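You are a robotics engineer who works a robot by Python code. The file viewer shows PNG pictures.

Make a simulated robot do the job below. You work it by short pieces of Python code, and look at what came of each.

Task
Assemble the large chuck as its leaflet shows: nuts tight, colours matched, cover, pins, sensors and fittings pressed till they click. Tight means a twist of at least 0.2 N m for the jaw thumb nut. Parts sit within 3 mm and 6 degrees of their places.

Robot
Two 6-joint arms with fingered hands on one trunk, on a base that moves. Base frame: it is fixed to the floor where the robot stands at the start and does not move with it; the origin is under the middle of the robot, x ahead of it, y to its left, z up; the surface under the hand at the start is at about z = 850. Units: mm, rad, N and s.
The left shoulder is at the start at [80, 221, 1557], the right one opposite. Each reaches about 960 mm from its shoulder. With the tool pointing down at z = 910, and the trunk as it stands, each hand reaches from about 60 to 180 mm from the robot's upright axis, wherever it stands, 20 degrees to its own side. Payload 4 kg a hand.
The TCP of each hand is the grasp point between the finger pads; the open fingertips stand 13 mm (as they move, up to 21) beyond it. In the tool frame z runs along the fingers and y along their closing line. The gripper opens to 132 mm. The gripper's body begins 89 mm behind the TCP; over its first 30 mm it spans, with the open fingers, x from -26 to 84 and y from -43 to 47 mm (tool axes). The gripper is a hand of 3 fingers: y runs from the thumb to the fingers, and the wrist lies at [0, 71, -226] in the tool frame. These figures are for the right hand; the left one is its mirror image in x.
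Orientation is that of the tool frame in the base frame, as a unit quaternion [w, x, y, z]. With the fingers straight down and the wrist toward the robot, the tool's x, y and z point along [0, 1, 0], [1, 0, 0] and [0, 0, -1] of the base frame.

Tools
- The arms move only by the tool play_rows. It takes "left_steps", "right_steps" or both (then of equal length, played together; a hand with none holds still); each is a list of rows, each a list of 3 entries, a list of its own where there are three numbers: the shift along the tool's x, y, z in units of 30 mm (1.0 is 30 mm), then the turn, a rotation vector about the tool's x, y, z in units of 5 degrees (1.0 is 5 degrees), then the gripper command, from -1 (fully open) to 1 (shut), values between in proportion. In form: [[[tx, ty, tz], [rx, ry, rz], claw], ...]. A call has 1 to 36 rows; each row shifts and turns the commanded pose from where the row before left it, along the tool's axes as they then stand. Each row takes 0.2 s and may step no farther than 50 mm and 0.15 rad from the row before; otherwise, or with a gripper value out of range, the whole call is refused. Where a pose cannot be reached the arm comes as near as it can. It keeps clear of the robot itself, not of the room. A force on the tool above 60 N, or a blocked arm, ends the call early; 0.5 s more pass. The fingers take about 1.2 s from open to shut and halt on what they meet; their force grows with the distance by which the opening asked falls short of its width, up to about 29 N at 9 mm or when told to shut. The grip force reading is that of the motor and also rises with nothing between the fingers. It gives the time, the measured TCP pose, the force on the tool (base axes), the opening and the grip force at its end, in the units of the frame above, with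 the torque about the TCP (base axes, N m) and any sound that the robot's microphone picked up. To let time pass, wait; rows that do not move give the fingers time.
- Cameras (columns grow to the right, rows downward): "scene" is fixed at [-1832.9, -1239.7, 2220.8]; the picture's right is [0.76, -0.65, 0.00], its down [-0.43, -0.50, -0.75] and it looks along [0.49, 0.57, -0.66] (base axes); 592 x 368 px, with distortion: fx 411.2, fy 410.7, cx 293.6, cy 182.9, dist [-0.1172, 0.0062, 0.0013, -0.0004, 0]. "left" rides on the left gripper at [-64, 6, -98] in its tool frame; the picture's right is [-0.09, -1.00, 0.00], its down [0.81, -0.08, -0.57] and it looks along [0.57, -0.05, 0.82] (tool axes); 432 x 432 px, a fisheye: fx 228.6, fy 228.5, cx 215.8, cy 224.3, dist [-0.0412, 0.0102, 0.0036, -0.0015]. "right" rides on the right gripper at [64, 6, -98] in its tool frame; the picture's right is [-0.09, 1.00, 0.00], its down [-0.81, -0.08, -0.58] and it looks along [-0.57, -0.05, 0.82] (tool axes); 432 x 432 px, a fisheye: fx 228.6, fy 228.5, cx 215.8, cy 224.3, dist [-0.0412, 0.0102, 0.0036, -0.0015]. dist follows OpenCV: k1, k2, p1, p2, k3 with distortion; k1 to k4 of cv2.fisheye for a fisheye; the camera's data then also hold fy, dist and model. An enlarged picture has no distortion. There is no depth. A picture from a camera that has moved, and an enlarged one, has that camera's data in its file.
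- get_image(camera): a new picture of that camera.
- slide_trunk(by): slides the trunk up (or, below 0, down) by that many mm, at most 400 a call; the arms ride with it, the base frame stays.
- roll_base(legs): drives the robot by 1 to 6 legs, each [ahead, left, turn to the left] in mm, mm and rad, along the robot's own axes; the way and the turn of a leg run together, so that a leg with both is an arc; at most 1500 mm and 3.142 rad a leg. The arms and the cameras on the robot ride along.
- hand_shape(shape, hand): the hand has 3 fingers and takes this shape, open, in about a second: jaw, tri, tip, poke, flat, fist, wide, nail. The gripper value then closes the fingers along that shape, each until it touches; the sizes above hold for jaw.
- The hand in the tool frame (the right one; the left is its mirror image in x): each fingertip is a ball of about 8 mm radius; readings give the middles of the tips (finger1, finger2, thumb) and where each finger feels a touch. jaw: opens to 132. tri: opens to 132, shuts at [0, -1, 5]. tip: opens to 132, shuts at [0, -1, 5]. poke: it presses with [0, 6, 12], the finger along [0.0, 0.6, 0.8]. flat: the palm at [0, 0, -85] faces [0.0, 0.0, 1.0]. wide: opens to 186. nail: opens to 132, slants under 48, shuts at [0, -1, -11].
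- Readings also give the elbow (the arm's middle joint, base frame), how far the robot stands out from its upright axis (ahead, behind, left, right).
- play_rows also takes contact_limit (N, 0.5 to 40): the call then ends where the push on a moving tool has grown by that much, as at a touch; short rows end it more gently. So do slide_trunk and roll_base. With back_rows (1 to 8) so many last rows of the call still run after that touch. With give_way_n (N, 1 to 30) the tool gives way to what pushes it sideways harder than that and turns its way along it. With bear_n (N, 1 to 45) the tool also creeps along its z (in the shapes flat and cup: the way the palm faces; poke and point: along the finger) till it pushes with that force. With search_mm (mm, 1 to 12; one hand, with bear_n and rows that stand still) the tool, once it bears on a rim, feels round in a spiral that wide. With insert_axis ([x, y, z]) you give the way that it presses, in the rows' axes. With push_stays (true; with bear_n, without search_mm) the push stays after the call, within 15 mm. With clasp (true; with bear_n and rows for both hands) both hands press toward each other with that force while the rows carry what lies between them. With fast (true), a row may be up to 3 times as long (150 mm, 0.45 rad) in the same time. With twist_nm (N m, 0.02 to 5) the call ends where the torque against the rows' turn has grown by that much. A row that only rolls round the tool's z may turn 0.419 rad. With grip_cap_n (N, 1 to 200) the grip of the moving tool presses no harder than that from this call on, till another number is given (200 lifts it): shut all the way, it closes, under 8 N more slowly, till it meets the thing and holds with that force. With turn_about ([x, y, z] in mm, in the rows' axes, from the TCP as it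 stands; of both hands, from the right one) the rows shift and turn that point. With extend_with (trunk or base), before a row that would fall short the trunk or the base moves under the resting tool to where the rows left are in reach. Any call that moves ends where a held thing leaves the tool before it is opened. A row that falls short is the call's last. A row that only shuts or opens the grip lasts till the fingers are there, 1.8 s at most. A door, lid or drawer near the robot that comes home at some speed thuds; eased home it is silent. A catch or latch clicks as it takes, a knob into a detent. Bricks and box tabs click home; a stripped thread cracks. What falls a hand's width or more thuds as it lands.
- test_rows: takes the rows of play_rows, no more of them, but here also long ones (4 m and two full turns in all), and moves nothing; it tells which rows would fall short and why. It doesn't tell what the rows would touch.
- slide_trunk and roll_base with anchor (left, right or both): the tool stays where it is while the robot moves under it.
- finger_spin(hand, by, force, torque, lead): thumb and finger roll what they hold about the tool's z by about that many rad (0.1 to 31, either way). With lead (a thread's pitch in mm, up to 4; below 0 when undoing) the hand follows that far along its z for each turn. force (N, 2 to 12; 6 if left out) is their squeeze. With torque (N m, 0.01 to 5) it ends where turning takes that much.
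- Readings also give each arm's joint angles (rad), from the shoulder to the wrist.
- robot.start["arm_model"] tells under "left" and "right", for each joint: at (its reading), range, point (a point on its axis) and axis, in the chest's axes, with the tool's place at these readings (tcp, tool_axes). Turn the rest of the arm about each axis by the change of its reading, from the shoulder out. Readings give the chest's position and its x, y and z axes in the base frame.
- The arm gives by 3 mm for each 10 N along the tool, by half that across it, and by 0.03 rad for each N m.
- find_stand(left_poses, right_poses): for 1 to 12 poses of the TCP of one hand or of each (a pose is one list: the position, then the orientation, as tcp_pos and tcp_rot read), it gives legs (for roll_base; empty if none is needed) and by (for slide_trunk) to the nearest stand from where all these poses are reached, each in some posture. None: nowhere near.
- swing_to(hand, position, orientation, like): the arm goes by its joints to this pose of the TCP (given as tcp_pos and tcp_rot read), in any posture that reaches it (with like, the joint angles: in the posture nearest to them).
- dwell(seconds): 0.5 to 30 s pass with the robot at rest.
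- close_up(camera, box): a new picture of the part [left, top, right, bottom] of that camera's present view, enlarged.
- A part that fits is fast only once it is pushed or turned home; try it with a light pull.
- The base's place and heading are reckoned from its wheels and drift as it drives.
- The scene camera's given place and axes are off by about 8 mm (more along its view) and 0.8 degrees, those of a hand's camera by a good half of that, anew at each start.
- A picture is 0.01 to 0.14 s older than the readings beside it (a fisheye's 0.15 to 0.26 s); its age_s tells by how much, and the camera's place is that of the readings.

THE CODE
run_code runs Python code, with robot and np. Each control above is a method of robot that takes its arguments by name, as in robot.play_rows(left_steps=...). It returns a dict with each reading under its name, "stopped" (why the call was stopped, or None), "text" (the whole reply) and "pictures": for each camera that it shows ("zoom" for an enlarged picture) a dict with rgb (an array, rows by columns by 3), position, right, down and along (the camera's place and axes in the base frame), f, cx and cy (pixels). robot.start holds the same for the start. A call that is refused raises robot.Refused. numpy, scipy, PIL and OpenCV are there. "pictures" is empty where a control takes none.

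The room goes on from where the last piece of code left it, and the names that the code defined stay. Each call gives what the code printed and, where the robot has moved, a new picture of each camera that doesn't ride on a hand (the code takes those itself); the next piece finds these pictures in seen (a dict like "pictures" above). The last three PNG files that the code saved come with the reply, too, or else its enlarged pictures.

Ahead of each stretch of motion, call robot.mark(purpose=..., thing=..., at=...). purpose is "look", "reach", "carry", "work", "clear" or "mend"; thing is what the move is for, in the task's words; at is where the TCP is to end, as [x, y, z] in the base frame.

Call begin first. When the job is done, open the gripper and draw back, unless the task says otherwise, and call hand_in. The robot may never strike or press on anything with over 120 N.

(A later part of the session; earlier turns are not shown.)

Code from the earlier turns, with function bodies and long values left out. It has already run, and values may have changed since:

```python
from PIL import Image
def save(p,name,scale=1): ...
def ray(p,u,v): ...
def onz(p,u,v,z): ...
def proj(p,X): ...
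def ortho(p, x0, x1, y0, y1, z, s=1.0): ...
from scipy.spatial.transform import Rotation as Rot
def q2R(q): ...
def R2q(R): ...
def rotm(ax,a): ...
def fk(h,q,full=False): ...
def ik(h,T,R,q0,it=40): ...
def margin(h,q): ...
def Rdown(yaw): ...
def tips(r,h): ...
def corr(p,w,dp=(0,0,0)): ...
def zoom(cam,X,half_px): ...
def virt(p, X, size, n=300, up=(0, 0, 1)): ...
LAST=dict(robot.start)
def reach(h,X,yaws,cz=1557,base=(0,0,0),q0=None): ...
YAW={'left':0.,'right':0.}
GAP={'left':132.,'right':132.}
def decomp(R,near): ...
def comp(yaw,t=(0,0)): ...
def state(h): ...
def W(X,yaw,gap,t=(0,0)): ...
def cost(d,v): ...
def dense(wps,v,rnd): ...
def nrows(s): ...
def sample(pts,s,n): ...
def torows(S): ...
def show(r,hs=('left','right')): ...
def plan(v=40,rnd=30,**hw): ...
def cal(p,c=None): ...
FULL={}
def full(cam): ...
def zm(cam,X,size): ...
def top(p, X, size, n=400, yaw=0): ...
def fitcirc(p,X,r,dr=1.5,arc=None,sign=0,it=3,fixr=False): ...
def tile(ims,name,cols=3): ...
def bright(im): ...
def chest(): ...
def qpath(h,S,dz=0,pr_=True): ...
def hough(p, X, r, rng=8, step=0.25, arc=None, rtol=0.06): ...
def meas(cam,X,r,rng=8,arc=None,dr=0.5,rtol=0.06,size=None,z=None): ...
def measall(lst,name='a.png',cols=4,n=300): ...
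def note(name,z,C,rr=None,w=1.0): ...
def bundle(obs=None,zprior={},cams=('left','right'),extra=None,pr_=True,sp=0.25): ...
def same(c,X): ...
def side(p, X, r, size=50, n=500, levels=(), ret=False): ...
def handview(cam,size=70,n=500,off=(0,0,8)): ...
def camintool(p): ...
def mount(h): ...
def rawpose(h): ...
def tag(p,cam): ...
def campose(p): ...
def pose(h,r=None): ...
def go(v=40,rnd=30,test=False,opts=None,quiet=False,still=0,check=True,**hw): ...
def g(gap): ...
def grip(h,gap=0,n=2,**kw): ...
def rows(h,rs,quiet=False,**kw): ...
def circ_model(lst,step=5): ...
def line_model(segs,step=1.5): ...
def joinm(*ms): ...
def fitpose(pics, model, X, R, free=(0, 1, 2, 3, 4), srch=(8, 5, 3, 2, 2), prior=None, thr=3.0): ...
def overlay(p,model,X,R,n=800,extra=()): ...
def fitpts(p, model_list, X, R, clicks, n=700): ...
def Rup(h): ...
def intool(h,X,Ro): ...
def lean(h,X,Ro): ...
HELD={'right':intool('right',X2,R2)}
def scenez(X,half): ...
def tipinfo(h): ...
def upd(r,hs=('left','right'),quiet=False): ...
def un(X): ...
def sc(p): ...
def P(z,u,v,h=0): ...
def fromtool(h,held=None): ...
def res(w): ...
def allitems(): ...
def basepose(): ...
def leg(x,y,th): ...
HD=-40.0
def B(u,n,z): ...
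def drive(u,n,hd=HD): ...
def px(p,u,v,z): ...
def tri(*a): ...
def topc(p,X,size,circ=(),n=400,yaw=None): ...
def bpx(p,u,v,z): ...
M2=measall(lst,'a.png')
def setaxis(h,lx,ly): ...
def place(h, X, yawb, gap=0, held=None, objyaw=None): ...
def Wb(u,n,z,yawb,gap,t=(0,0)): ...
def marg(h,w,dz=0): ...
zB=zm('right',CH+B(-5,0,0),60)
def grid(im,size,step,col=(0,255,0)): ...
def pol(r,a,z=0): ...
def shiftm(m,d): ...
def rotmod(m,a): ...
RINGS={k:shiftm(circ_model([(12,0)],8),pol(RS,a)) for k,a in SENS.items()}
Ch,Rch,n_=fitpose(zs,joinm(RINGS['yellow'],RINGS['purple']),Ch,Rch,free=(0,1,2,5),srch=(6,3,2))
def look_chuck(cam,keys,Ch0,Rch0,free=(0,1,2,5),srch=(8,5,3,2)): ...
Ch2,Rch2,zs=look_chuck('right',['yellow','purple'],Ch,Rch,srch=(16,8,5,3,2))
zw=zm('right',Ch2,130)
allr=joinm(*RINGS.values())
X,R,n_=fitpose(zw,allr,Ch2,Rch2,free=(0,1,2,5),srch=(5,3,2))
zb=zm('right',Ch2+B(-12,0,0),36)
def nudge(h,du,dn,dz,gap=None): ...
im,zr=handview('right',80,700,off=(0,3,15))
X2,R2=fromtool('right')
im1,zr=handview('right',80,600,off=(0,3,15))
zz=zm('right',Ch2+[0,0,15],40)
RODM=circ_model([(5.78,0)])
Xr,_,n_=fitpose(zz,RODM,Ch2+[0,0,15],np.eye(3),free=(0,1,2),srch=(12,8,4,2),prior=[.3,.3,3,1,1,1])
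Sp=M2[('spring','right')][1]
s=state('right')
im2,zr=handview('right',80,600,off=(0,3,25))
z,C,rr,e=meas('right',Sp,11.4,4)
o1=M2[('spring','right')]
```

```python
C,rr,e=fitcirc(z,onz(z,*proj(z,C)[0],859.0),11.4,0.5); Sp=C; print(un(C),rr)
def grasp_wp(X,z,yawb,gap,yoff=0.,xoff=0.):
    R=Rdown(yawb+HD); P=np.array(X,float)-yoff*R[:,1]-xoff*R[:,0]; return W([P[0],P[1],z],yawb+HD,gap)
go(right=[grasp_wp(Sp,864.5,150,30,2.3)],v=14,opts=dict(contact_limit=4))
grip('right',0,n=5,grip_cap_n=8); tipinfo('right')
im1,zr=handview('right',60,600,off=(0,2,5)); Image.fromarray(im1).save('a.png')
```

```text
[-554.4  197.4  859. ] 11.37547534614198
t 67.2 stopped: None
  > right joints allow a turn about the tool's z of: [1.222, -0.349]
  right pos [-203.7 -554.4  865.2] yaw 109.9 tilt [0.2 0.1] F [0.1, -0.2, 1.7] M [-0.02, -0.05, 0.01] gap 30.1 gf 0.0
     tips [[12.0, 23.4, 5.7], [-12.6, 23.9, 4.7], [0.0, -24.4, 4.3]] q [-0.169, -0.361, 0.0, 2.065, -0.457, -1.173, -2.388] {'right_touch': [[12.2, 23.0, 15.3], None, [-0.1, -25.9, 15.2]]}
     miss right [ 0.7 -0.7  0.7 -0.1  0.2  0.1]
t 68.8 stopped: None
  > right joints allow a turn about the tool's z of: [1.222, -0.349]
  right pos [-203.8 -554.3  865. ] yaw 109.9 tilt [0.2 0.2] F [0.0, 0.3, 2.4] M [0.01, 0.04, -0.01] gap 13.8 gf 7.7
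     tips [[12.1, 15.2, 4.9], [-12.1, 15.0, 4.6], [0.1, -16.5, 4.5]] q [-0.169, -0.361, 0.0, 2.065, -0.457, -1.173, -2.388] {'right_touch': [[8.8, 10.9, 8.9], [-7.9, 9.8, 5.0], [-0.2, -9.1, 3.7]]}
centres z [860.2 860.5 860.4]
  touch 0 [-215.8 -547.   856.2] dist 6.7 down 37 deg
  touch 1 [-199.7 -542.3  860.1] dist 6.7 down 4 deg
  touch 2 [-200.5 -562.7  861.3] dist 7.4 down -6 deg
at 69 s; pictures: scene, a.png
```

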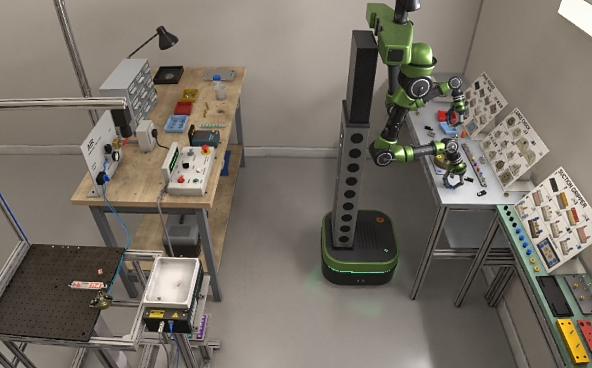

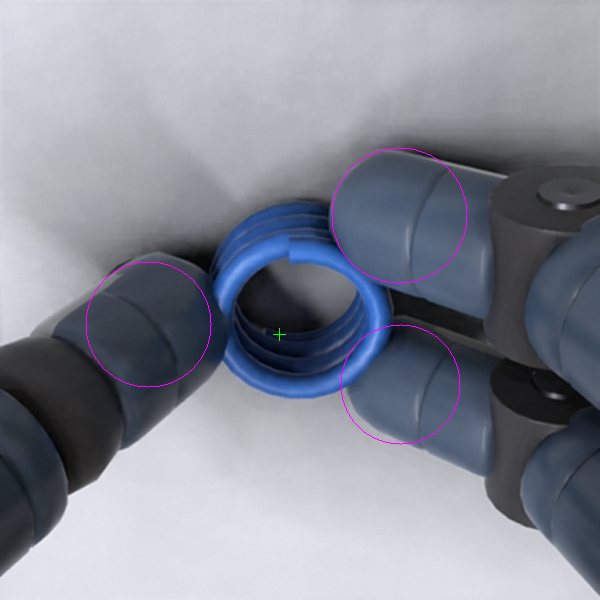

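```python
SPR=circ_model([(8.4,0),(11.4,0)])
zz=zm('right',Sp,40); X,_,n_=fitpose(zz,SPR,Sp+[0,0,0.8],np.eye(3),free=(0,1),srch=(10,6,3,2)); print(n_); HELD['right']=lean('right',X,np.eye(3))
robot.mark(purpose='carry',thing='spring',at=(Ch2+[0,0,17]).tolist())
s=state('right')
go(right=[W([s[0],s[1],945],s[3],0),place('right',Ch2+[0,0,42],150),place('right',Ch2+[0,0,29],150)],v=32,rnd=30,still=2)
Ch2,Rch2,zs=look_chuck('right',['yellow','purple'],Ch2,Rch2,srch=(16,8,5,3,2))
X,Ro=fromtool('right'); zz=zm('right',X-[0,0,8],45); X,_,n_=fitpose(zz,SPR,X,Ro,free=(0,1),srch=(6,3,2)); print(n_); lean('right',X,Ro)
print('spring - centre',un(X-Ch2))
Image.fromarray(overlay(zz,SPR,X,Ro,700,[Ch2+circ_model([(5.78,14.5),(17.3,0)])[0]])).save('a.png')
```

```text
(17, 144)
in tool [0.09, 3.16, 5.23] axis lean deg (x,y) [0.1 0.3]
t 71.3 stopped: None
  > right joints allow a turn about the tool's z of: [0.524, -0.873]
  right pos [ -51.9 -418.9  933.6] yaw 109.8 tilt [-0.1  0.1] F [-0.3, 0.1, 0.1] M [-0.01, -0.01, -0.01] gap 13.1 gf 7.8
     tips [[11.8, 14.7, 6.0], [-12.1, 15.0, 4.6], [-0.3, -15.0, 3.9]] q [-0.731, -0.016, 0.0, 1.955, -0.661, -1.658, -2.044] {'right_touch': [[7.8, 9.4, 5.4], [-7.9, 9.4, 5.3], [0.2, -9.3, 4.2]]}
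     miss right [-0.9  0.1 -1.8 -0.2 -0.3 -0.1]
chuck [-352.4  227.7  900.5] rot -0.41 (70, 180)
(12, 144)
in tool [0.05, 3.17, 5.23] axis lean deg (x,y) [0.1 0.3]
spring - centre [-0.3 -1.  27.8]
at 71 s; pictures: scene, a.png
```

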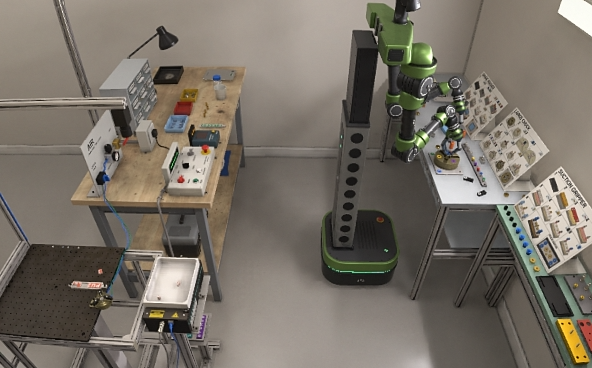

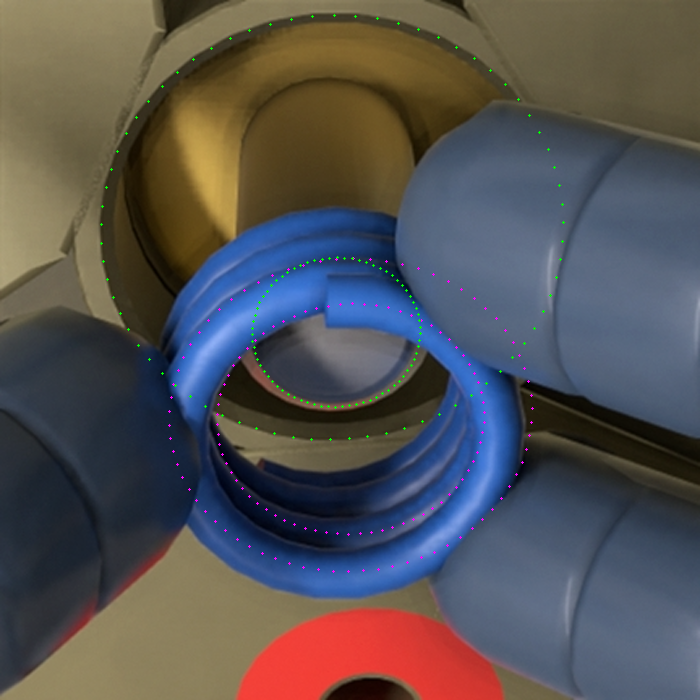

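```python
go(right=[nudge('right',0.5,0.7,-2),nudge('right',0.5,0.7,-15)],v=5,rnd=1,opts=dict(contact_limit=3))
tipinfo('right')
if not LAST['stopped']:
    robot.mark(purpose='clear',thing='spring',at=(Ch2+[0,0,40]).tolist())
    go(right=[nudge('right',0,0,1,30)],still=1)
im1,zr=handview('right',70,700,off=(0,2,15)); Image.fromarray(im1).save('a.png')
```

```text
t 72.7 stopped: None
  > right joints allow a turn about the tool's z of: [0.524, -0.873]
  right pos [ -51.  -417.6  918.6] yaw 109.9 tilt [-0.1 -0. ] F [-1.2, 0.6, -0.1] M [0.0, 0.02, 0.02] gap 13.1 gf 8.3
     tips [[11.8, 14.7, 6.0], [-12.1, 15.0, 4.6], [-0.3, -15.0, 3.9]] q [-0.733, -0.023, 0.0, 1.916, -0.658, -1.623, -2.016] {'right_touch': [[7.5, 9.8, 5.0], [-8.6, 9.9, 5.2], [0.5, -8.5, 4.1]]}
     miss right [ 0.1  1.4  0.   0.1  0.1 -0.1]
centres z [912.6 914.  914.7]
  touch 0 [ -61.4 -410.9  913.6] dist 6.6 down -9 deg
  touch 1 [ -46.3 -405.3  913.4] dist 6.2 down 5 deg
  touch 2 [ -48.5 -425.7  914.5] dist 6.6 down 2 deg
t 74.1 stopped: None
  > right joints allow a turn about the tool's z of: [0.524, -0.873]
  right pos [ -51.7 -418.3  919.4] yaw 109.8 tilt [-0.1  0. ] F [0.3, 0.0, -1.2] M [0.04, 0.05, 0.0] gap 29.3 gf 0.1
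     tips [[11.9, 23.6, 5.1], [-11.8, 22.9, 5.7], [0.1, -23.8, 4.4]] q [-0.733, -0.023, 0.0, 1.92, -0.658, -1.625, -2.018] {}
     miss right [-0.7 -0.8 -0.2 -0.2  0.   0.1]
at 74 s; pictures: scene, a.png
```

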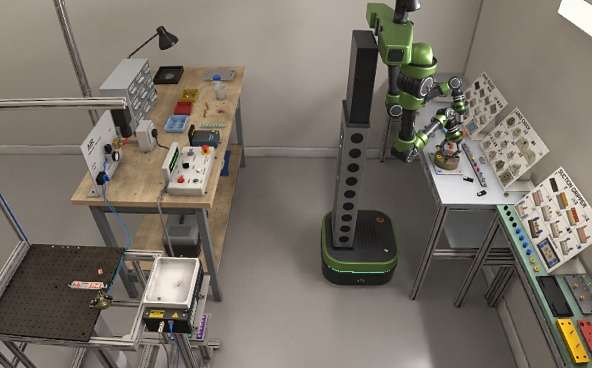

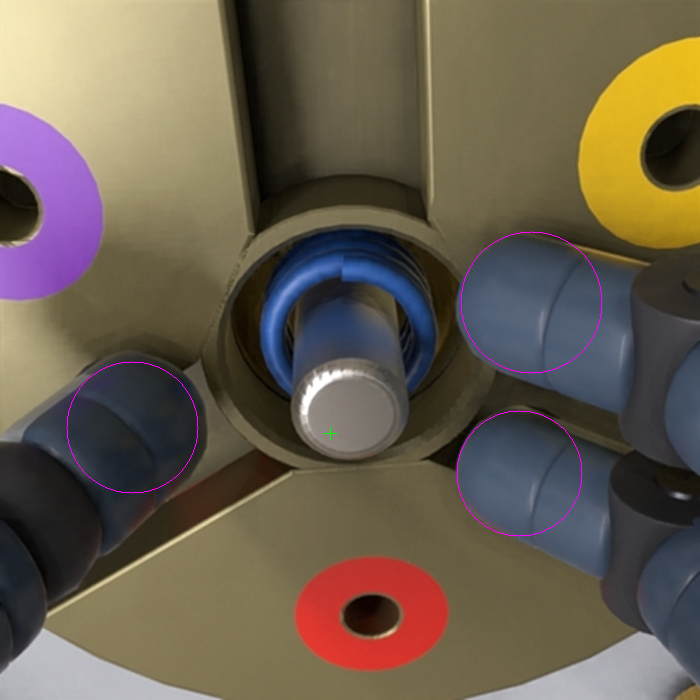

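```python
pL=full('left'); print(un(pL['position']))
ZJ={}; ims=[]
for nm,(u,v) in {'mj1':(232,305),'mj2':(413,150),'mj3':(790,262)}.items():
    X=px(pL,u,v,866); ZJ[nm]=(zm('left',X,80),X); print(nm,un(X)); ims.append(grid(bright(top(ZJ[nm][0],X,60,600,HD)).copy(),60,5))
for nm,(u,v) in {'tj3':(148,242),'tj1':(758,510),'tj2':(819,530)}.items():
    X=px(pL,u,v,860); ZJ[nm]=(zm('left',X,75),X); print(nm,un(X)); ims.append(grid(bright(top(ZJ[nm][0],X,60,600,HD)).copy(),60,5))
tile(ims,'a.png',3)
```

```text
[-140.2  344.7 1096.2]
mj1 [-75.4 220.1 866. ]
mj2 [-116.7  343.8  866. ]
mj3 [-318.   447.9  866. ]
tj3 [ -1.9 225.  860. ]
tj1 [-484.3  316.5  860. ]
tj2 [-594.1  353.6  860. ]
at 74 s; pictures: a.png
```

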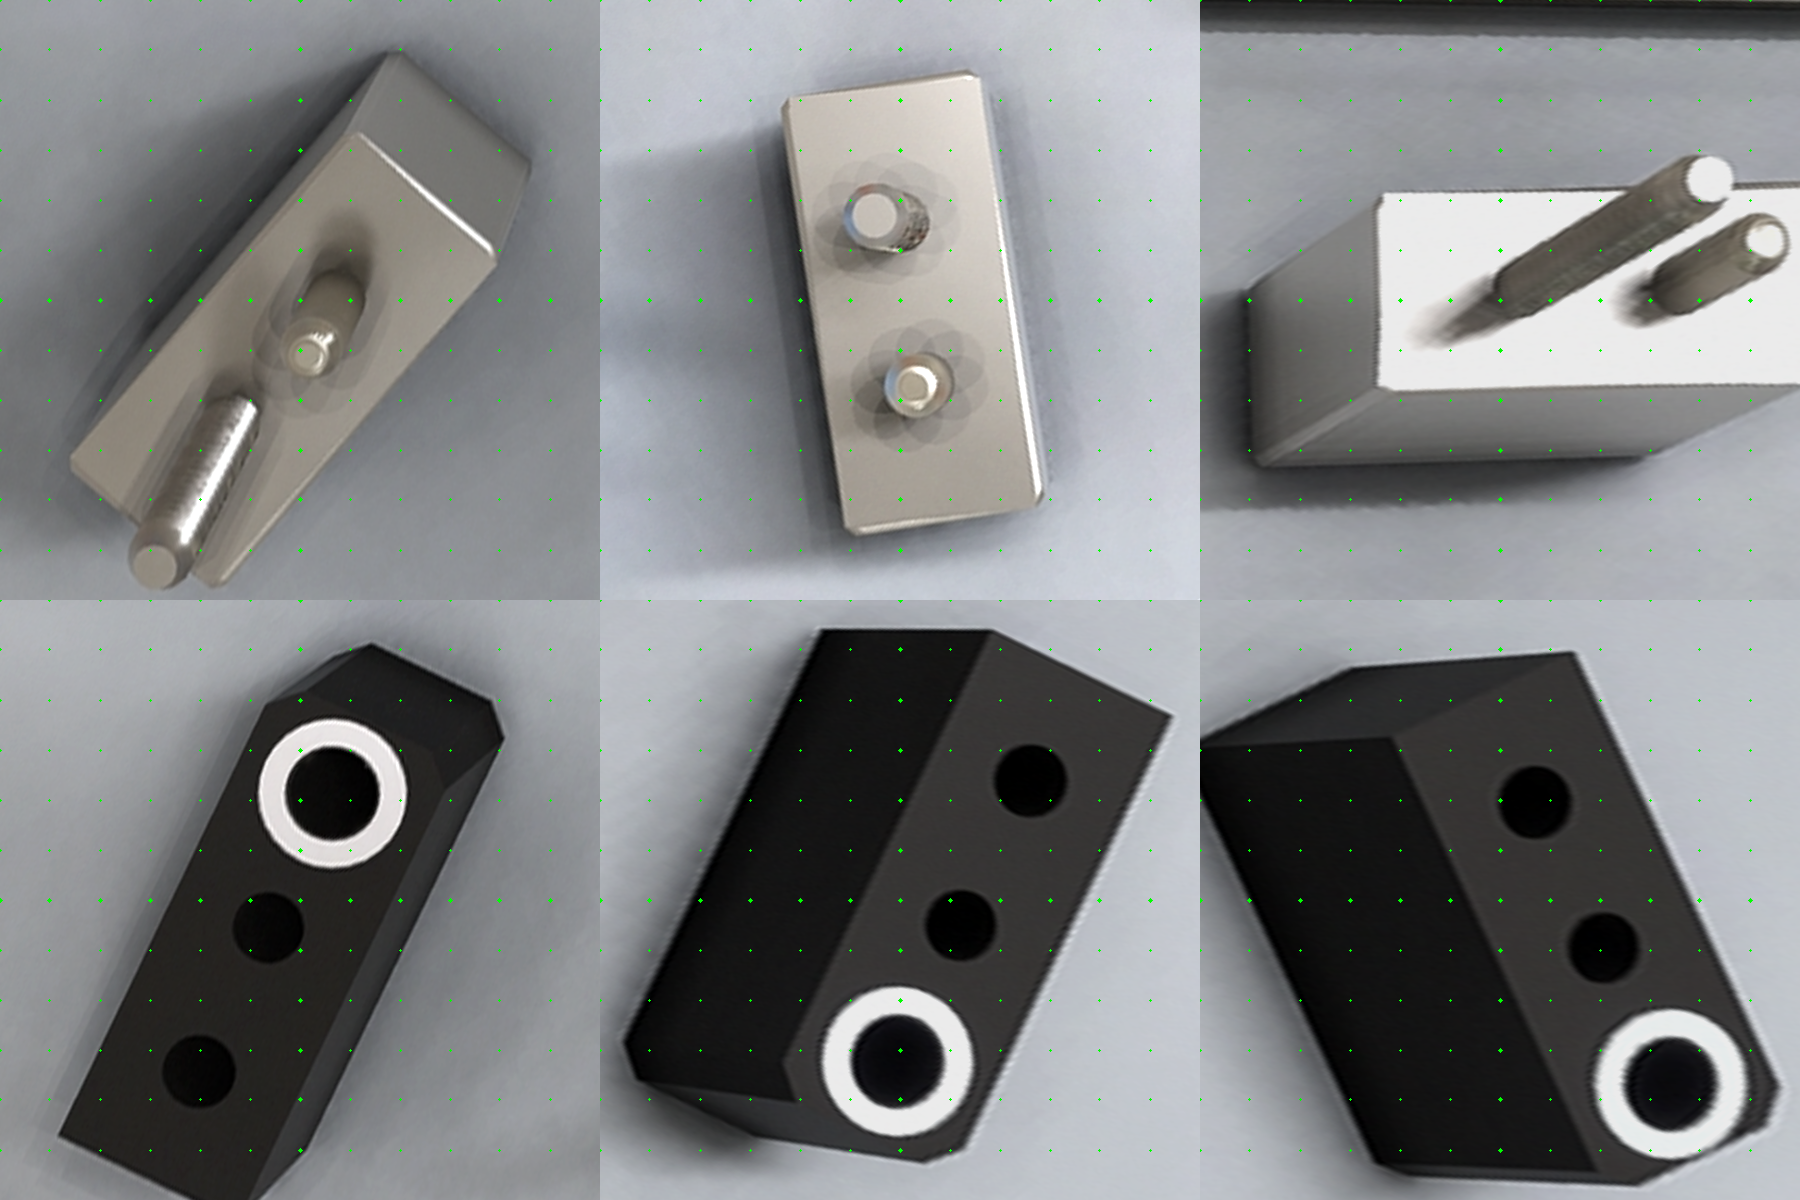

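```python
PARTS={'mj1':(-75.5,214,139),'mj2':(-118,343.5,8),'mj3':(-328,449.5,91),'tj3':(1,225,154),'tj1':(-489,312,-25.5),'tj2':(-602,347,25.7)}
SLOT={'A':0,'B':120,'C':-120}
def wrap(a): return (a+180)%360-180
import functools
@functools.lru_cache(None)
def mg(h,u,n,z,yb,cz): return marg(h,Wb(u,n,z,yb,0),cz-1447)[0]
def yawline(h,u,n,z,cz): return ''.join('#' if m>0.15 else ('+' if m>0.04 else '.') for m in [mg(h,u,n,z,yb,cz) for yb in range(-180,180,15)])
print(' '*24+''.join({-180:'-',-90:'<',0:'0',90:'>'}.get(y,' ') for y in range(-180,180,15)))
for nm,(u,n,z) in dict(A=(-352,269,930),B=(-316,206,930),C=(-388,206,930),**{k:(v[0],v[1],875) for k,v in PARTS.items()}).items():
    for h in ('left','right'):
        print('%4s %6s'%(nm,h),'    ',' '.join('%d %s'%(cz,yawline(h,u,n,z,cz)) for cz in (1447,1520,1585)))
```

```text
-     <     0     >     
   A   left      1447 ####+...........+####+.# 1520 #####+.........+######.# 1585 ######+......+########.#
   A  right      1447 #+.#####+...........+### 1520 ##.######+.........+#### 1585 ##.#######+.......+#####
   B   left      1447 ####............+####+.# 1520 #####..........+######.# 1585 ######+.......+#######.#
   B  right      1447 ##..####+............+## 1520 ##+.#####+..........+### 1585 ##++#######+.......#####
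   C   left      1447 ###+............#####.+# 1520 ####+..........######.+# 1585 #####+.......+#######.##
   C  right      1447 ##.#####............+### 1520 ##.######..........+#### 1585 ##.#######+.......+#####
 mj1   left      1447 +.#####+..........+##### 1520 ++######+........+###### 1585 ++#######++....++#######
 mj1  right      1447 ###+.########.......#### 1520 ####.#####............## 1585 .###.##.................
 mj2   left      1447 .######+.........+###### 1520 .#######+.......+####### 1585 .#######################
 mj2  right      1447 ###.#####.............## 1520 ###.##.................. 1585 ........................
 mj3   left      1447 #######........#######+. 1520 ####..............####+. 1585 #....................##+
 mj3  right      1447 #+.######..........##### 1520 #++####..............### 1585 ........................
 tj3   left      1447 #.+#####+..........+#### 1520 #.+######+........+##### 1585 #.########++....+#######
 tj3  right      1447 ####.####............... 1520 ...#.................... 1585 ........................
 tj1   left      1447 ######++.+..++#######.+# 1520 #####.........#######.## 1585 ##...............####.##
 tj1  right      1447 +.#####+..........+##### 1520 +.#######+.......+###### 1585 #.#########++++#########
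 tj2   left      1447 ##...............####.## 1520 ........................ 1585 ........................
 tj2  right      1447 .######..........+#####+ 1520 .#######+......+#######+ 1585 .#######################
at 74 s; pictures: none, as the robot has not moved
```

```python
for nm,h,u,n,zs,yb in [('C','left',-388.5,206.5,(916,935,952),-210.4),('mj2','left',-118,343.5,(868,900,950),-82),('B','left',-316,206,(916,935,952),-150.4),('mj1','left',-75.5,214,(868,900,950),-131),
   ('A','right',-352.5,269,(916,935,952),89.6),('mj3','right',-328,449.5,(868,900,950),181),('tj1','left',-489,312,(865,900,950),-115.5),('tj3','left',1,225,(865,900,950),-116),('tj2','right',-602,347,(865,900,950),-64.3),('A','right',-352.5,269,(922,952),-90.4),
   ('tj2','right',-602,347,(865,900,950),115.7),('tj1','left',-489,312,(865,900,950),64.5),('A','left',-352.5,269,(922,952),89.6),('mj3','left',-328,449.5,(868,900),-179),('mj2','right',-118,343.5,(868,900),-82)]:
    print(nm,h,yb,{cz:[mg(h,u,n,z,yb,cz) for z in zs] for cz in (1447,1490,1540,1587)})
```

```text
C left -210.4 {1447: [0.08, 0.07, 0.06], 1490: [0.1, 0.09, 0.08], 1540: [0.13, 0.12, 0.11], 1587: [0.16, 0.15, 0.14]}
mj2 left -82 {1447: [0.16, 0.09, -0.01], 1490: [0.26, 0.19, 0.08], 1540: [0.39, 0.3, 0.19], 1587: [0.52, 0.43, 0.3]}
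B left -150.4 {1447: [0.38, 0.34, 0.3], 1490: [0.48, 0.44, 0.4], 1540: [0.6, 0.55, 0.52], 1587: [0.71, 0.66, 0.62]}
mj1 left -131 {1447: [0.55, 0.47, 0.34], 1490: [0.68, 0.58, 0.45], 1540: [0.84, 0.74, 0.58], 1587: [0.92, 0.9, 0.73]}
A right 89.6 {1447: [-0.16, -0.2, -0.24], 1490: [-0.06, -0.11, -0.15], 1540: [0.06, 0.01, -0.03], 1587: [0.19, 0.13, 0.09]}
mj3 right 181 {1447: [0.39, 0.35, 0.31], 1490: [0.45, 0.4, 0.35], 1540: [0.58, 0.49, 0.4], 1587: [-9, 0.51, 0.48]}
tj1 left -115.5 {1447: [0.26, 0.17, 0.06], 1490: [0.41, 0.29, 0.15], 1540: [-9, 0.43, 0.29], 1587: [-9, -9, 0.47]}
tj3 left -116 {1447: [0.63, 0.54, 0.42], 1490: [0.76, 0.66, 0.52], 1540: [0.92, 0.81, 0.66], 1587: [1.01, 0.95, 0.8]}
tj2 right -64.3 {1447: [-0.03, -0.11, -0.22], 1490: [0.08, -0.01, -0.13], 1540: [0.23, 0.12, -0.01], 1587: [0.41, 0.27, 0.11]}
A right -90.4 {1447: [0.41, 0.34], 1490: [0.51, 0.44], 1540: [0.62, 0.56], 1587: [0.74, 0.66]}
tj2 right 115.7 {1447: [0.57, 0.49, 0.38], 1490: [0.67, 0.59, 0.48], 1540: [0.8, 0.71, 0.59], 1587: [0.92, 0.83, 0.7]}
tj1 left 64.5 {1447: [0.54, 0.45, 0.35], 1490: [0.65, 0.56, 0.44], 1540: [0.59, 0.69, 0.56], 1587: [-9, 0.46, 0.68]}
A left 89.6 {1447: [0.44, 0.37], 1490: [0.54, 0.47], 1540: [0.65, 0.58], 1587: [0.77, 0.69]}
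mj3 left -179 {1447: [0.38, 0.35], 1490: [0.44, 0.4], 1540: [0.55, 0.47], 1587: [-9, 0.61]}
mj2 right -82 {1447: [0.75, 0.78], 1490: [0.44, 0.69], 1540: [-9, -9], 1587: [-9, -9]}
at 74 s; pictures: none, as the robot has not moved
```

```python
Rp=comp(119.9,(2.4,1.55)); HELD['left']=(np.array([0,1.5,11.7]),Rp.T@rotm([0,0,1],0.))
X,Ro=fromtool('left'); zz=zm('left',X,55)
COV=circ_model([(7.55,-0.6),(19.2,-0.4)],4)
X,Ro,n_=fitpose(zz,COV,X,Ro,free=(0,1,2),srch=(14,9,5,3,2),prior=[2,2,1,1,1,1]); print(n_); HELD['left']=lean('left',X,Ro)
Image.fromarray(overlay(zz,COV,X,Ro,700)).save('b.png')
robot.mark(purpose='clear',thing='spring',at=(state('right')[:3]+[0,0,128]).tolist())
upd(robot.slide_trunk(by=128),quiet=True); print(LAST['chest position'],LAST['trunk travel left (down, up)'])
robot.mark(purpose='carry',thing='cover',at=(Ch2+[0,0,19]).tolist())
wl=place('left',Ch2+[0,0,28],90); w1=wl.copy(); w1[2]=985
go(right=[Wb(-540,320,1010,165,36),Wb(-545,330,990,170,36)],left=[Wb(-215,265,1080,110,0,state('left')[4:6]),w1,wl],v=34,rnd=50,still=2)
Ch2,Rch2,zs=look_chuck('left',['red','purple'],Ch2,Rch2,srch=(30,16,8,5,3,2))
X,Ro=fromtool('left'); zz=zm('left',X-[0,0,5],55); X,Ro,n_=fitpose(zz,COV,X,Ro,free=(0,1,2),srch=(5,3,2),prior=[1,1,.5,1,1,1]); lean('left',X,Ro); print(n_,'cover - centre',un(X-Ch2),np.degrees(Ro[:2,2]))
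tile([overlay(zz,COV,X,Ro,700,[Ch2+circ_model([(5.78,14.5),(17.3,0)])[0]]),overlay(zm('left',Ch2,130),allr,Ch2,Rch2,700)],'a.png',2)
```

```text
(100, 180)
in tool [0.93, 2.22, 12.97] axis lean deg (x,y) [0.1 2.9]
[-357.3, -141.9, 1575.0] [-828.0, 12.0]
t 79.0 stopped: None
  > left joints allow a turn about the tool's z of: [1.222, -0.698]
  > right joints allow a turn about the tool's z of: [1.745, 0.0]
  right pos [ -98.1 -630.6  990.7] yaw 130.0 tilt [ 0.1 -0.2] F [-0.9, -0.8, -0.1] M [-0.01, 0.01, 0.0] gap 33.7 gf 0.1
     tips [[12.2, 26.3, 5.0], [-11.9, 25.1, 6.0], [-0.2, -26.7, 4.8]] q [-0.08, -0.044, 0.0, 1.778, -0.182, -1.056, -2.857] {}
  left pos [ -55.4 -421.6  941.1] yaw 49.9 tilt [ 2.3 -1.7] F [1.2, -0.6, -1.3] M [-0.02, 0.03, 0.01] gap 24.5 gf 19.8
     tips [[-12.0, 20.0, 5.4], [12.0, 19.9, 4.3], [0.2, -16.9, 2.3]] q [-0.489, -0.009, 0.0, 1.607, 0.586, -1.306, 1.993] {'left_touch': [[-6.7, 18.4, 14.5], [6.7, 19.2, 14.0], [2.3, -16.8, 12.1]]}
     miss right [-0.6 -0.9  0.7  0.   0.1 -0.2]
     miss left [-2.1 -2.5 -0.3 -0.1  0.1  0. ]
chuck [-352.8  227.1  899.7] rot -0.36 (66, 180)
in tool [0.8, 2.1, 13.02] axis lean deg (x,y) [0.1 2.9]
(98, 180) cover - centre [-3.   0.7 28.5] [ 0.  -0.1]
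at 79 s; pictures: scene, b.png, a.png
```

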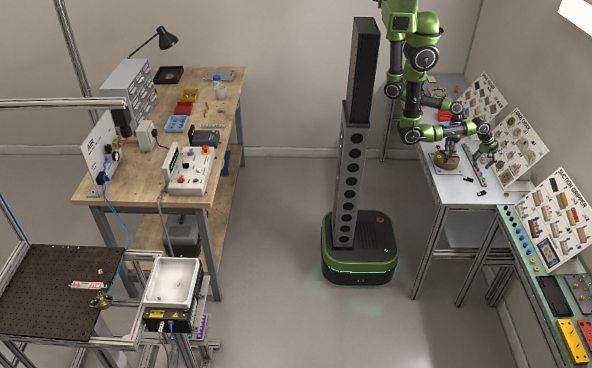

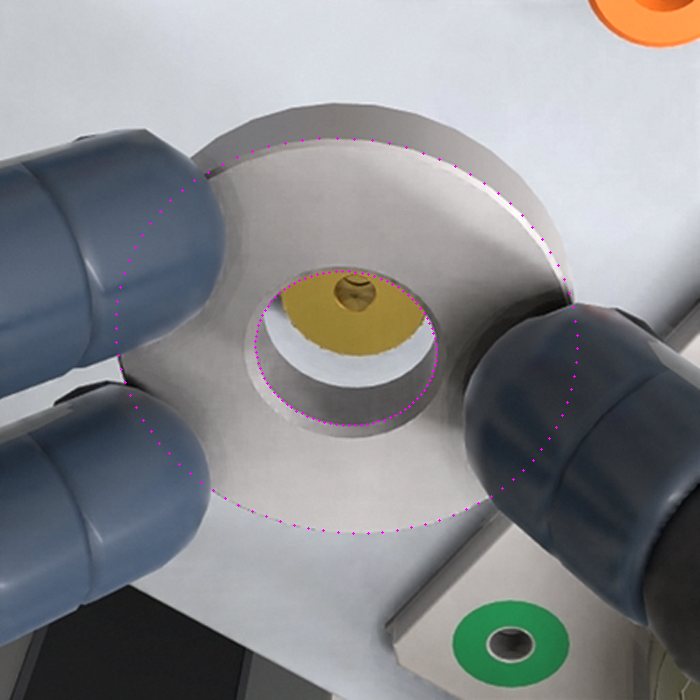

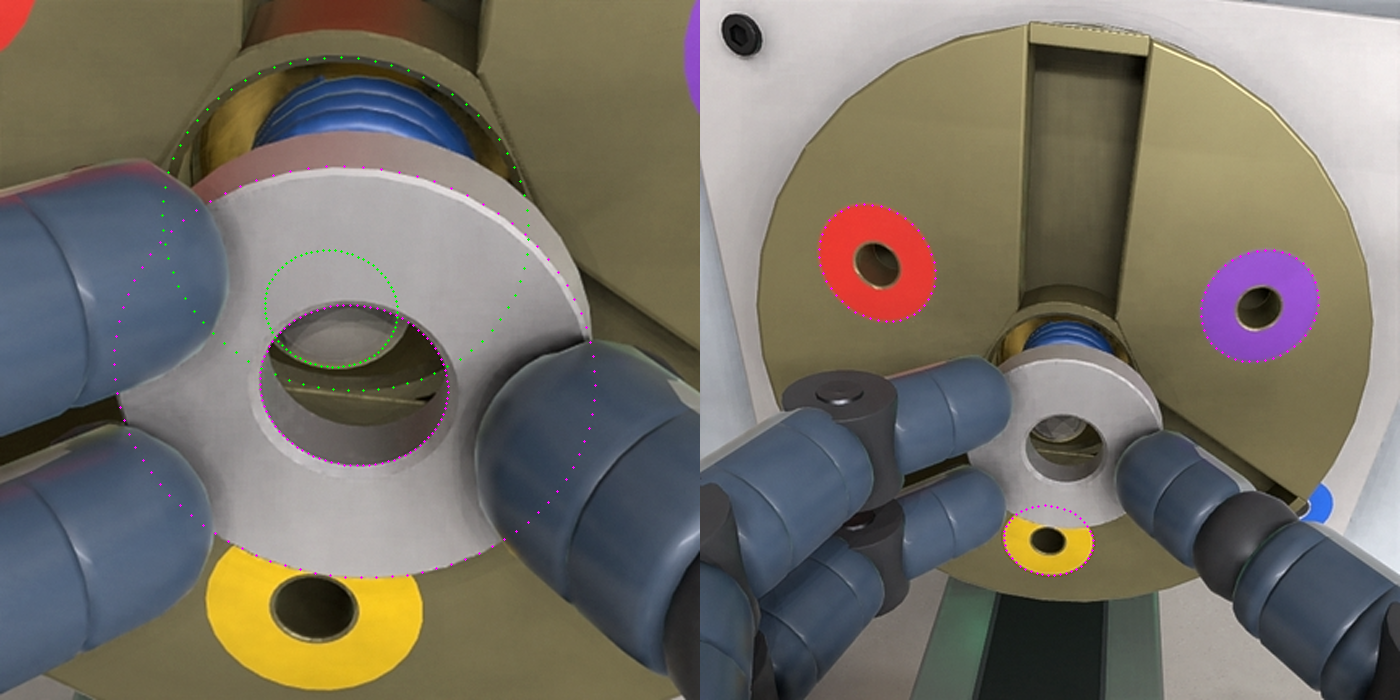

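```python
def off_cover():
    global Ch2,Rch2
    Ch2,Rch2,zs=look_chuck('left',['red','purple'],Ch2,Rch2,srch=(12,8,5,3,2))
    X,Ro=fromtool('left'); d=un(X-Ch2); print('cover - centre',d,np.degrees(Ro[:2,2])); return d
go(left=[nudge('left',3.0,-0.7,-4.5)],v=4,still=2)
d=off_cover()
if np.hypot(*d[:2])<1.5:
    go(left=[nudge('left',-d[0],-d[1],-3),nudge('left',-d[0],-d[1],-d[2]+7)],v=4,rnd=1,opts=dict(contact_limit=4),still=1)
    d=off_cover(); tipinfo('left')
im1,zr=handview('left',70,700,off=(0,2,15)); Image.fromarray(im1).save('a.png')
```

```text
t 79.8 stopped: None
  > left joints allow a turn about the tool's z of: [1.222, -0.698]
  left pos [ -53.2 -417.5  937.8] yaw 49.8 tilt [ 2.3 -1.7] F [-0.8, 0.2, 0.4] M [0.02, 0.02, 0.01] gap 24.5 gf 19.7
     tips [[-12.0, 20.0, 5.4], [12.0, 19.9, 4.3], [0.2, -16.9, 2.3]] q [-0.48, -0.016, 0.0, 1.6, 0.59, -1.3, 1.976] {'left_touch': [[-6.5, 17.9, 13.6], [7.3, 19.3, 14.4], [1.7, -16.5, 11.8]]}
     miss left [ 0.8  1.4  1.2 -0.1 -0.  -0.1]
chuck [-352.7  226.3  900.9] rot -0.38 (65, 180)
cover - centre [ 1.5  0.3 24. ] [-0. -0.]
at 80 s; pictures: scene, a.png
```

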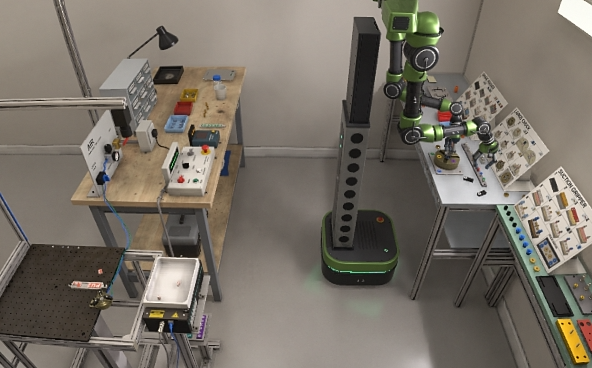

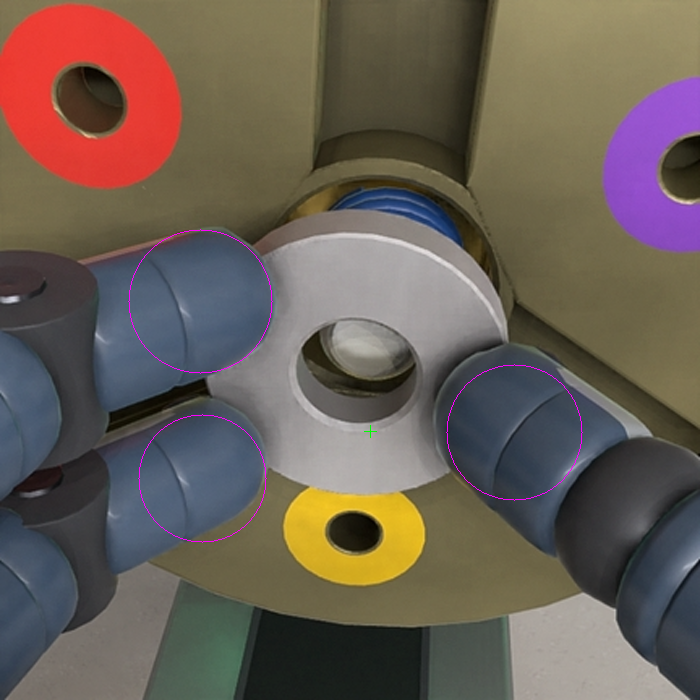

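```python
LOG=[]
_play=robot.play_rows
def play(**kw):
    st={h:(pose(h),rawpose(h)) for h in('left','right') if h+'_steps' in kw}
    r=_play(**kw); LAST.update({k:v for k,v in r.items() if k!='pictures'}); FULL.clear()
    for h,((T,R),(Tr,Rr)) in st.items():
        D=np.zeros(3); Rn=R.copy()
        for row in kw[h+'_steps']: D+=Rn@np.array(row[0])*30; Rn=Rn@Rot.from_rotvec(np.radians(5*np.array(row[1]))).as_matrix()
        LOG.append(dict(h=h,T0=T,r0=Tr,D=D,T1=pose(h)[0],r1=rawpose(h)[0],plain=not r['stopped'] and not any(k in kw for k in('bear_n','give_way_n','turn_about')),F=np.array(r[h+'_wrist_force']),t=r['time_s']))
    return r
def upd(r,hs=('left','right'),quiet=False):
    for h in ('left','right'): LAST.pop(h+'_touch',None); LAST.pop(h+'_mean force',None)
    if r.get('time_s')!=LAST.get('time_s'): FULL.clear()
    LAST.update({k:v for k,v in r.items() if k!='pictures'})
    for h in hs: YAW[h]=state(h)[3]
    if not quiet: show(r,hs)
    return r
def show(r,hs=('left','right')):
    print('t',r.get('time_s'),'stopped:',r.get('stopped'))
    known=('time_s','left_','right_','trunk travel','robot x','stands out','chest ','left joints allow','right joints allow')
    for l in r['text'].split('\n'):
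        if not l.startswith(known) and l!=r.get('stopped'): print('  >',l)
    for h in hs:
        s=state(h); print(' ',h,'unz',un(s[:3]),'yawb %.1f'%(s[3]-HD),'tilt',s[4:6],'F',un(LAST.get(h+'_mean force',LAST[h+'_wrist_force'])),'M',LAST[h+'_ft_torque'],'gap',LAST[h+'_finger_gap'],'gf',LAST[h+'_finger_force'])
        if LAST.get(h+'_touch'): print('     tips',LAST[h+'_fingertips'],'touch',LAST[h+'_touch'])
def rows(h,rs,quiet=False,**kw):
    r=play(**{h+'_steps':rs},**kw); GAP[h]=132*(1-rs[-1][2])/2; return upd(r,(h,),quiet)
def go(v=40,rnd=30,test=False,opts=None,quiet=False,still=0,check=True,**hw):
    S=plan(v,rnd,**hw); S={h:np.vstack([s]+[s[-1:]]*still) for h,s in S.items()}; n=len(next(iter(S.values())))-1
    if test or check:
        for i in range(0,n,36):
            S0={h:(np.vstack([s[:1],s[i:i+36]]) if i else s[:37]) for h,s in S.items()}
            if i and not test: break
            tt=robot.test_rows(**{h+'_steps':torows(s) for h,s in S0.items()})['text']
            if test: print(n,'rows:',tt.split('\nleft fingertips')[0].split('\nright fingertips')[0])
            elif 'fall short' in tt: raise RuntimeError(tt)
        if test: return S
    for i in range(0,n,36):
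        r=play(**{h+'_steps':torows(s[i:i+37]) for h,s in S.items()},**(opts or {}))
        for h,s in S.items():
            GAP[h]=s[min(i+36,n),6]
            if not r['stopped']: YAW[h]=s[min(i+36,n),3]
        upd(r,tuple(S),quiet)
        if not quiet:
            for h,s in S.items(): m=state(h)[:6]-s[min(i+36,n),:6]; print('     miss',h,un(m[:3]),m[3:])
        if r['stopped']: break
    return r
go(left=[nudge('left',-0.9,-0.2,-2),nudge('left',-0.9,-0.2,-17.5)],v=4,rnd=1,opts=dict(contact_limit=5),still=1)
d=off_cover(); tipinfo('left')
im1,zr=handview('left',70,700,off=(0,2,15)); Image.fromarray(im1).save('a.png')
```

```text
t 81.4 stopped: None
  left unz [-355.   226.6  921.2] yawb 89.9 tilt [ 2.3 -1.6] F [-1.   0.4  2.1] M [0.01, 0.03, -0.01] gap 24.5 gf 20.1
     tips [[-12.0, 20.0, 5.4], [12.0, 19.9, 4.3], [0.2, -16.9, 2.3]] touch [[-7.1, 17.4, 14.5], [6.7, 19.2, 13.9], [2.6, -16.8, 11.9]]
     miss left [-0.1 -0.8  0.9] [0.  0.  0.1]
chuck [-352.8  225.8  900. ] rot -0.38 (68, 180)
cover - centre [ 0.6 -0.2  8.4] [ 0.1 -0. ]
centres z [916.8 918.  918.1]
  touch 0 [ -37.6 -408.3  907.6] dist 10.7 down 60 deg
  touch 1 [ -47.  -398.1  908.3] dist 11.0 down 61 deg
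  touch 2 [ -67.1 -428.3  908.5] dist 9.9 down 75 deg
at 81 s; pictures: scene, a.png
```

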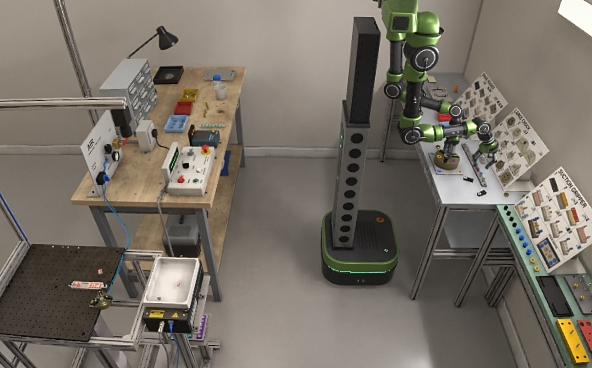

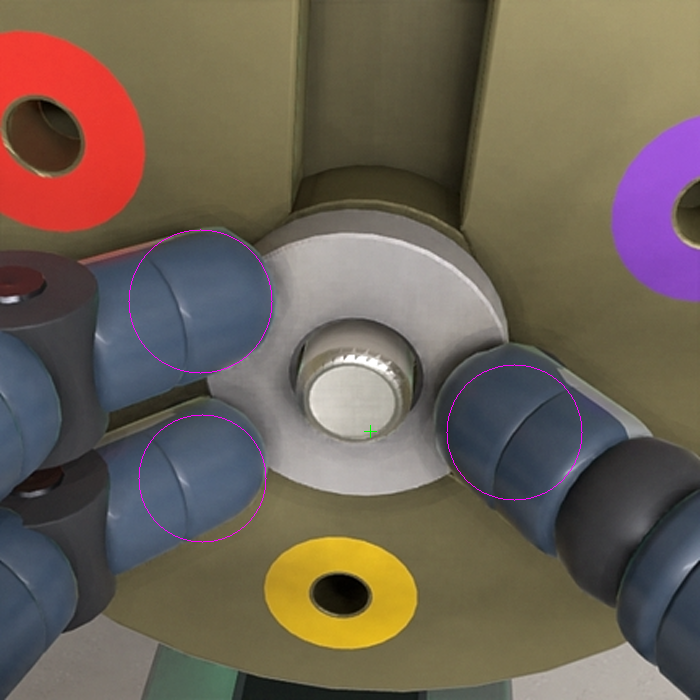

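```python
robot.mark(purpose='work',thing='cover',at=(Ch2+[0,0,19.5]).tolist())
def still(h,n,gap=None): return [[[0,0,0],[0,0,0],g(GAP[h] if gap is None else gap)]]*n
def dn(h): return (pose(h)[1].T@np.array([0,0,-1.])).tolist()
r=rows('left',still('left',7),bear_n=20); print([k for k in r if 'sound' in k or 'hear' in k],r['left_wrist_force'])
d=off_cover(); tipinfo('left')
im1,zr=handview('left',70,700,off=(0,2,15)); Image.fromarray(im1).save('a.png')
```

```text
t 83.1 stopped: None
  > heard: snap
  left unz [-355.5  228.3  919.8] yawb 90.0 tilt [ 2.1 -1.7] F [ 0.5 -1.1 16.2] M [0.12, 0.0, -0.03] gap 25.2 gf 20.0
     tips [[-12.0, 20.0, 5.4], [12.0, 19.9, 4.3], [0.2, -16.9, 2.3]] touch [[-7.3, 17.7, 13.1], [6.4, 18.5, 12.9], [1.5, -17.0, 12.7]]
['heard'] [-0.4, 2.1, 21.2]
chuck [-352.9  227.3  899.7] rot -0.29 (70, 180)
cover - centre [ 0.3 -0.   7.2] [0.1 0.2]
centres z [915.3 916.4 916.7]
  touch 0 [ -36.3 -409.7  907.5] dist 9.3 down 57 deg
  touch 1 [ -46.3 -400.3  907.8] dist 10.4 down 57 deg
  touch 2 [ -65.3 -430.6  906.3] dist 10.5 down 82 deg
at 83 s; pictures: scene, a.png
```

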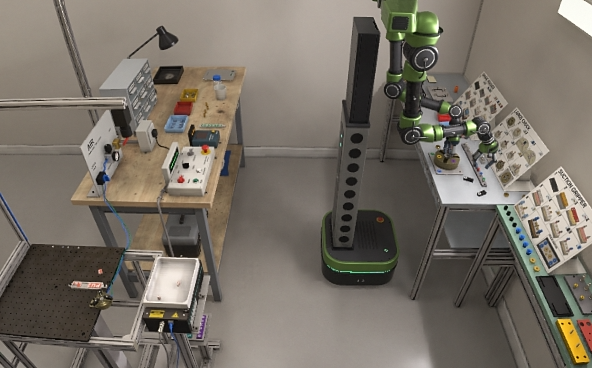

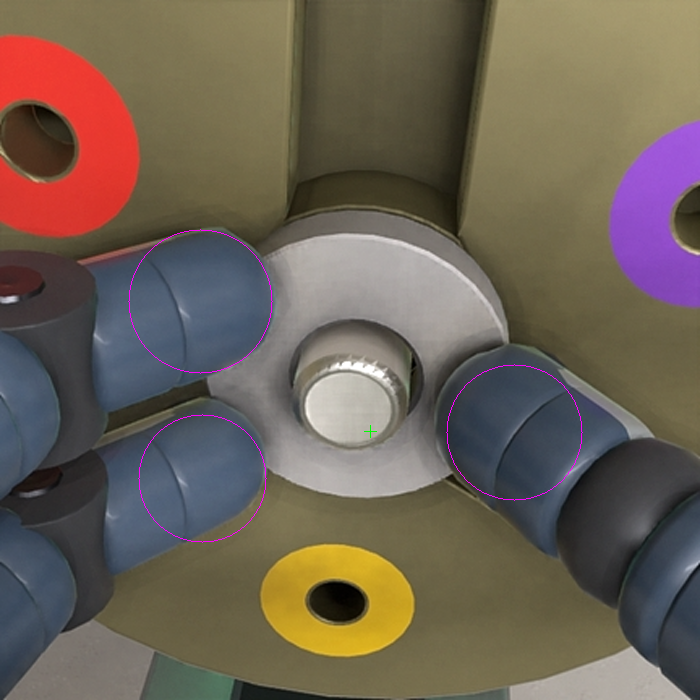

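```python
def up_rows(h,mm,n=2,ns=3):
    v=np.array(dn(h))*-mm/30/n; return [[v.tolist(),[0,0,0],g(GAP[h])]]*n+still(h,ns)
def fz(h): return LAST.get(h+'_mean force',LAST[h+'_wrist_force'])[2]
def pull(h,target=-3.0,k=0.3,maxit=3):
    z0=state(h)[2]; f=LAST[h+'_wrist_force'][2]
    for i in range(maxit):
        mm=(f-target)*k
        r=rows(h,up_rows(h,mm,max(1,int(np.ceil(mm/4)))),quiet=True); f=fz(h); print('  pull: up %.1f'%mm,'F',un(LAST.get(h+'_mean force',LAST[h+'_wrist_force'])),'dz %.2f'%(state(h)[2]-z0),r.get('heard'),r['stopped'])
        if f<target*0.6 or r['stopped'] or state(h)[2]-z0>3: break
    return f,state(h)[2]-z0
pull('left'); d=off_cover()
```

```text
pull: up 7.3 F [-1.4  1.7  1.8] dz 0.30 None None
  pull: up 1.5 F [-2.1  2.9 -1.2] dz 0.36 None None
  pull: up 0.6 F [-1.9  3.5 -1. ] dz 0.35 None None
chuck [-352.9  227.3  899.8] rot -0.29 (71, 180)
cover - centre [ 0.6 -0.1  7.4] [0.1 0.2]
at 86 s; pictures: scene, 353_zoom.png, 354_zoom.png
```

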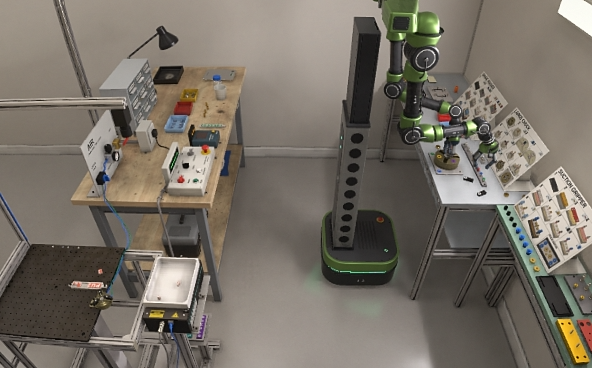

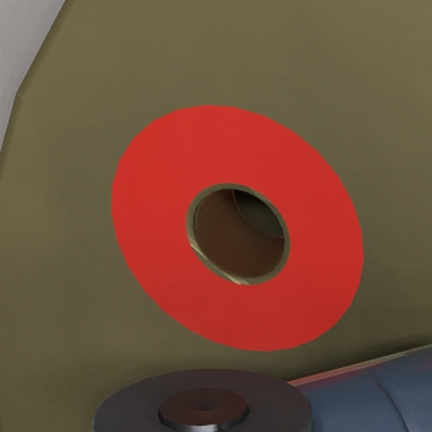

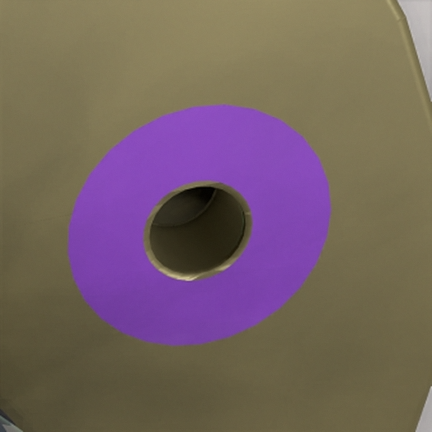

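```python
def leanv(th,phib): a=np.radians(phib+HD); return (th*np.sin(a),-th*np.cos(a))
robot.mark(purpose='clear',thing='cover',at=(Ch2+[0,0,50]).tolist())
go(left=[nudge('left',0,0,0,36)],still=0,quiet=True)
s=state('left'); u,n,z=un(s[:3])
wps=[Wb(u,n,952,85,36),Wb(-250,290,950,20,36,leanv(12,-20)),Wb(-160,300,948,-40,36,leanv(12,-10)),Wb(-75.5,214,940,-120,36),Wb(-75.5,214,903,-131,36)]
S=go(test=True,left=wps,rnd=40); print(qpath('left',S['left'],pr_=False)[:,-1].round(2).tolist())
```

```text
29 rows: left hand would fall short: row 10, 11, 12, 13, 14, 15, 16, 17, 18, 19, 20, 21, 22, 23 (row 10: joint 5 at its end (1 is at the shoulder); short by 6.0 mm and 0.07 rad; another posture of the arm reaches the last pose; with extend_with the robot looks for a place from which the rows are in reach)
[0.75, 0.67, 0.56, 0.47, 0.38, 0.29, 0.21, 0.14, 0.08, 0.02, -0.02, -0.06, -0.08, -0.09, -0.09, -0.08, -0.05, -0.02, 0.03, 0.08, 0.13, 0.2, 0.27, 0.35, 0.44, 0.53, 0.63, 0.74, 0.8, 0.84]
at 88 s; pictures: scene
```

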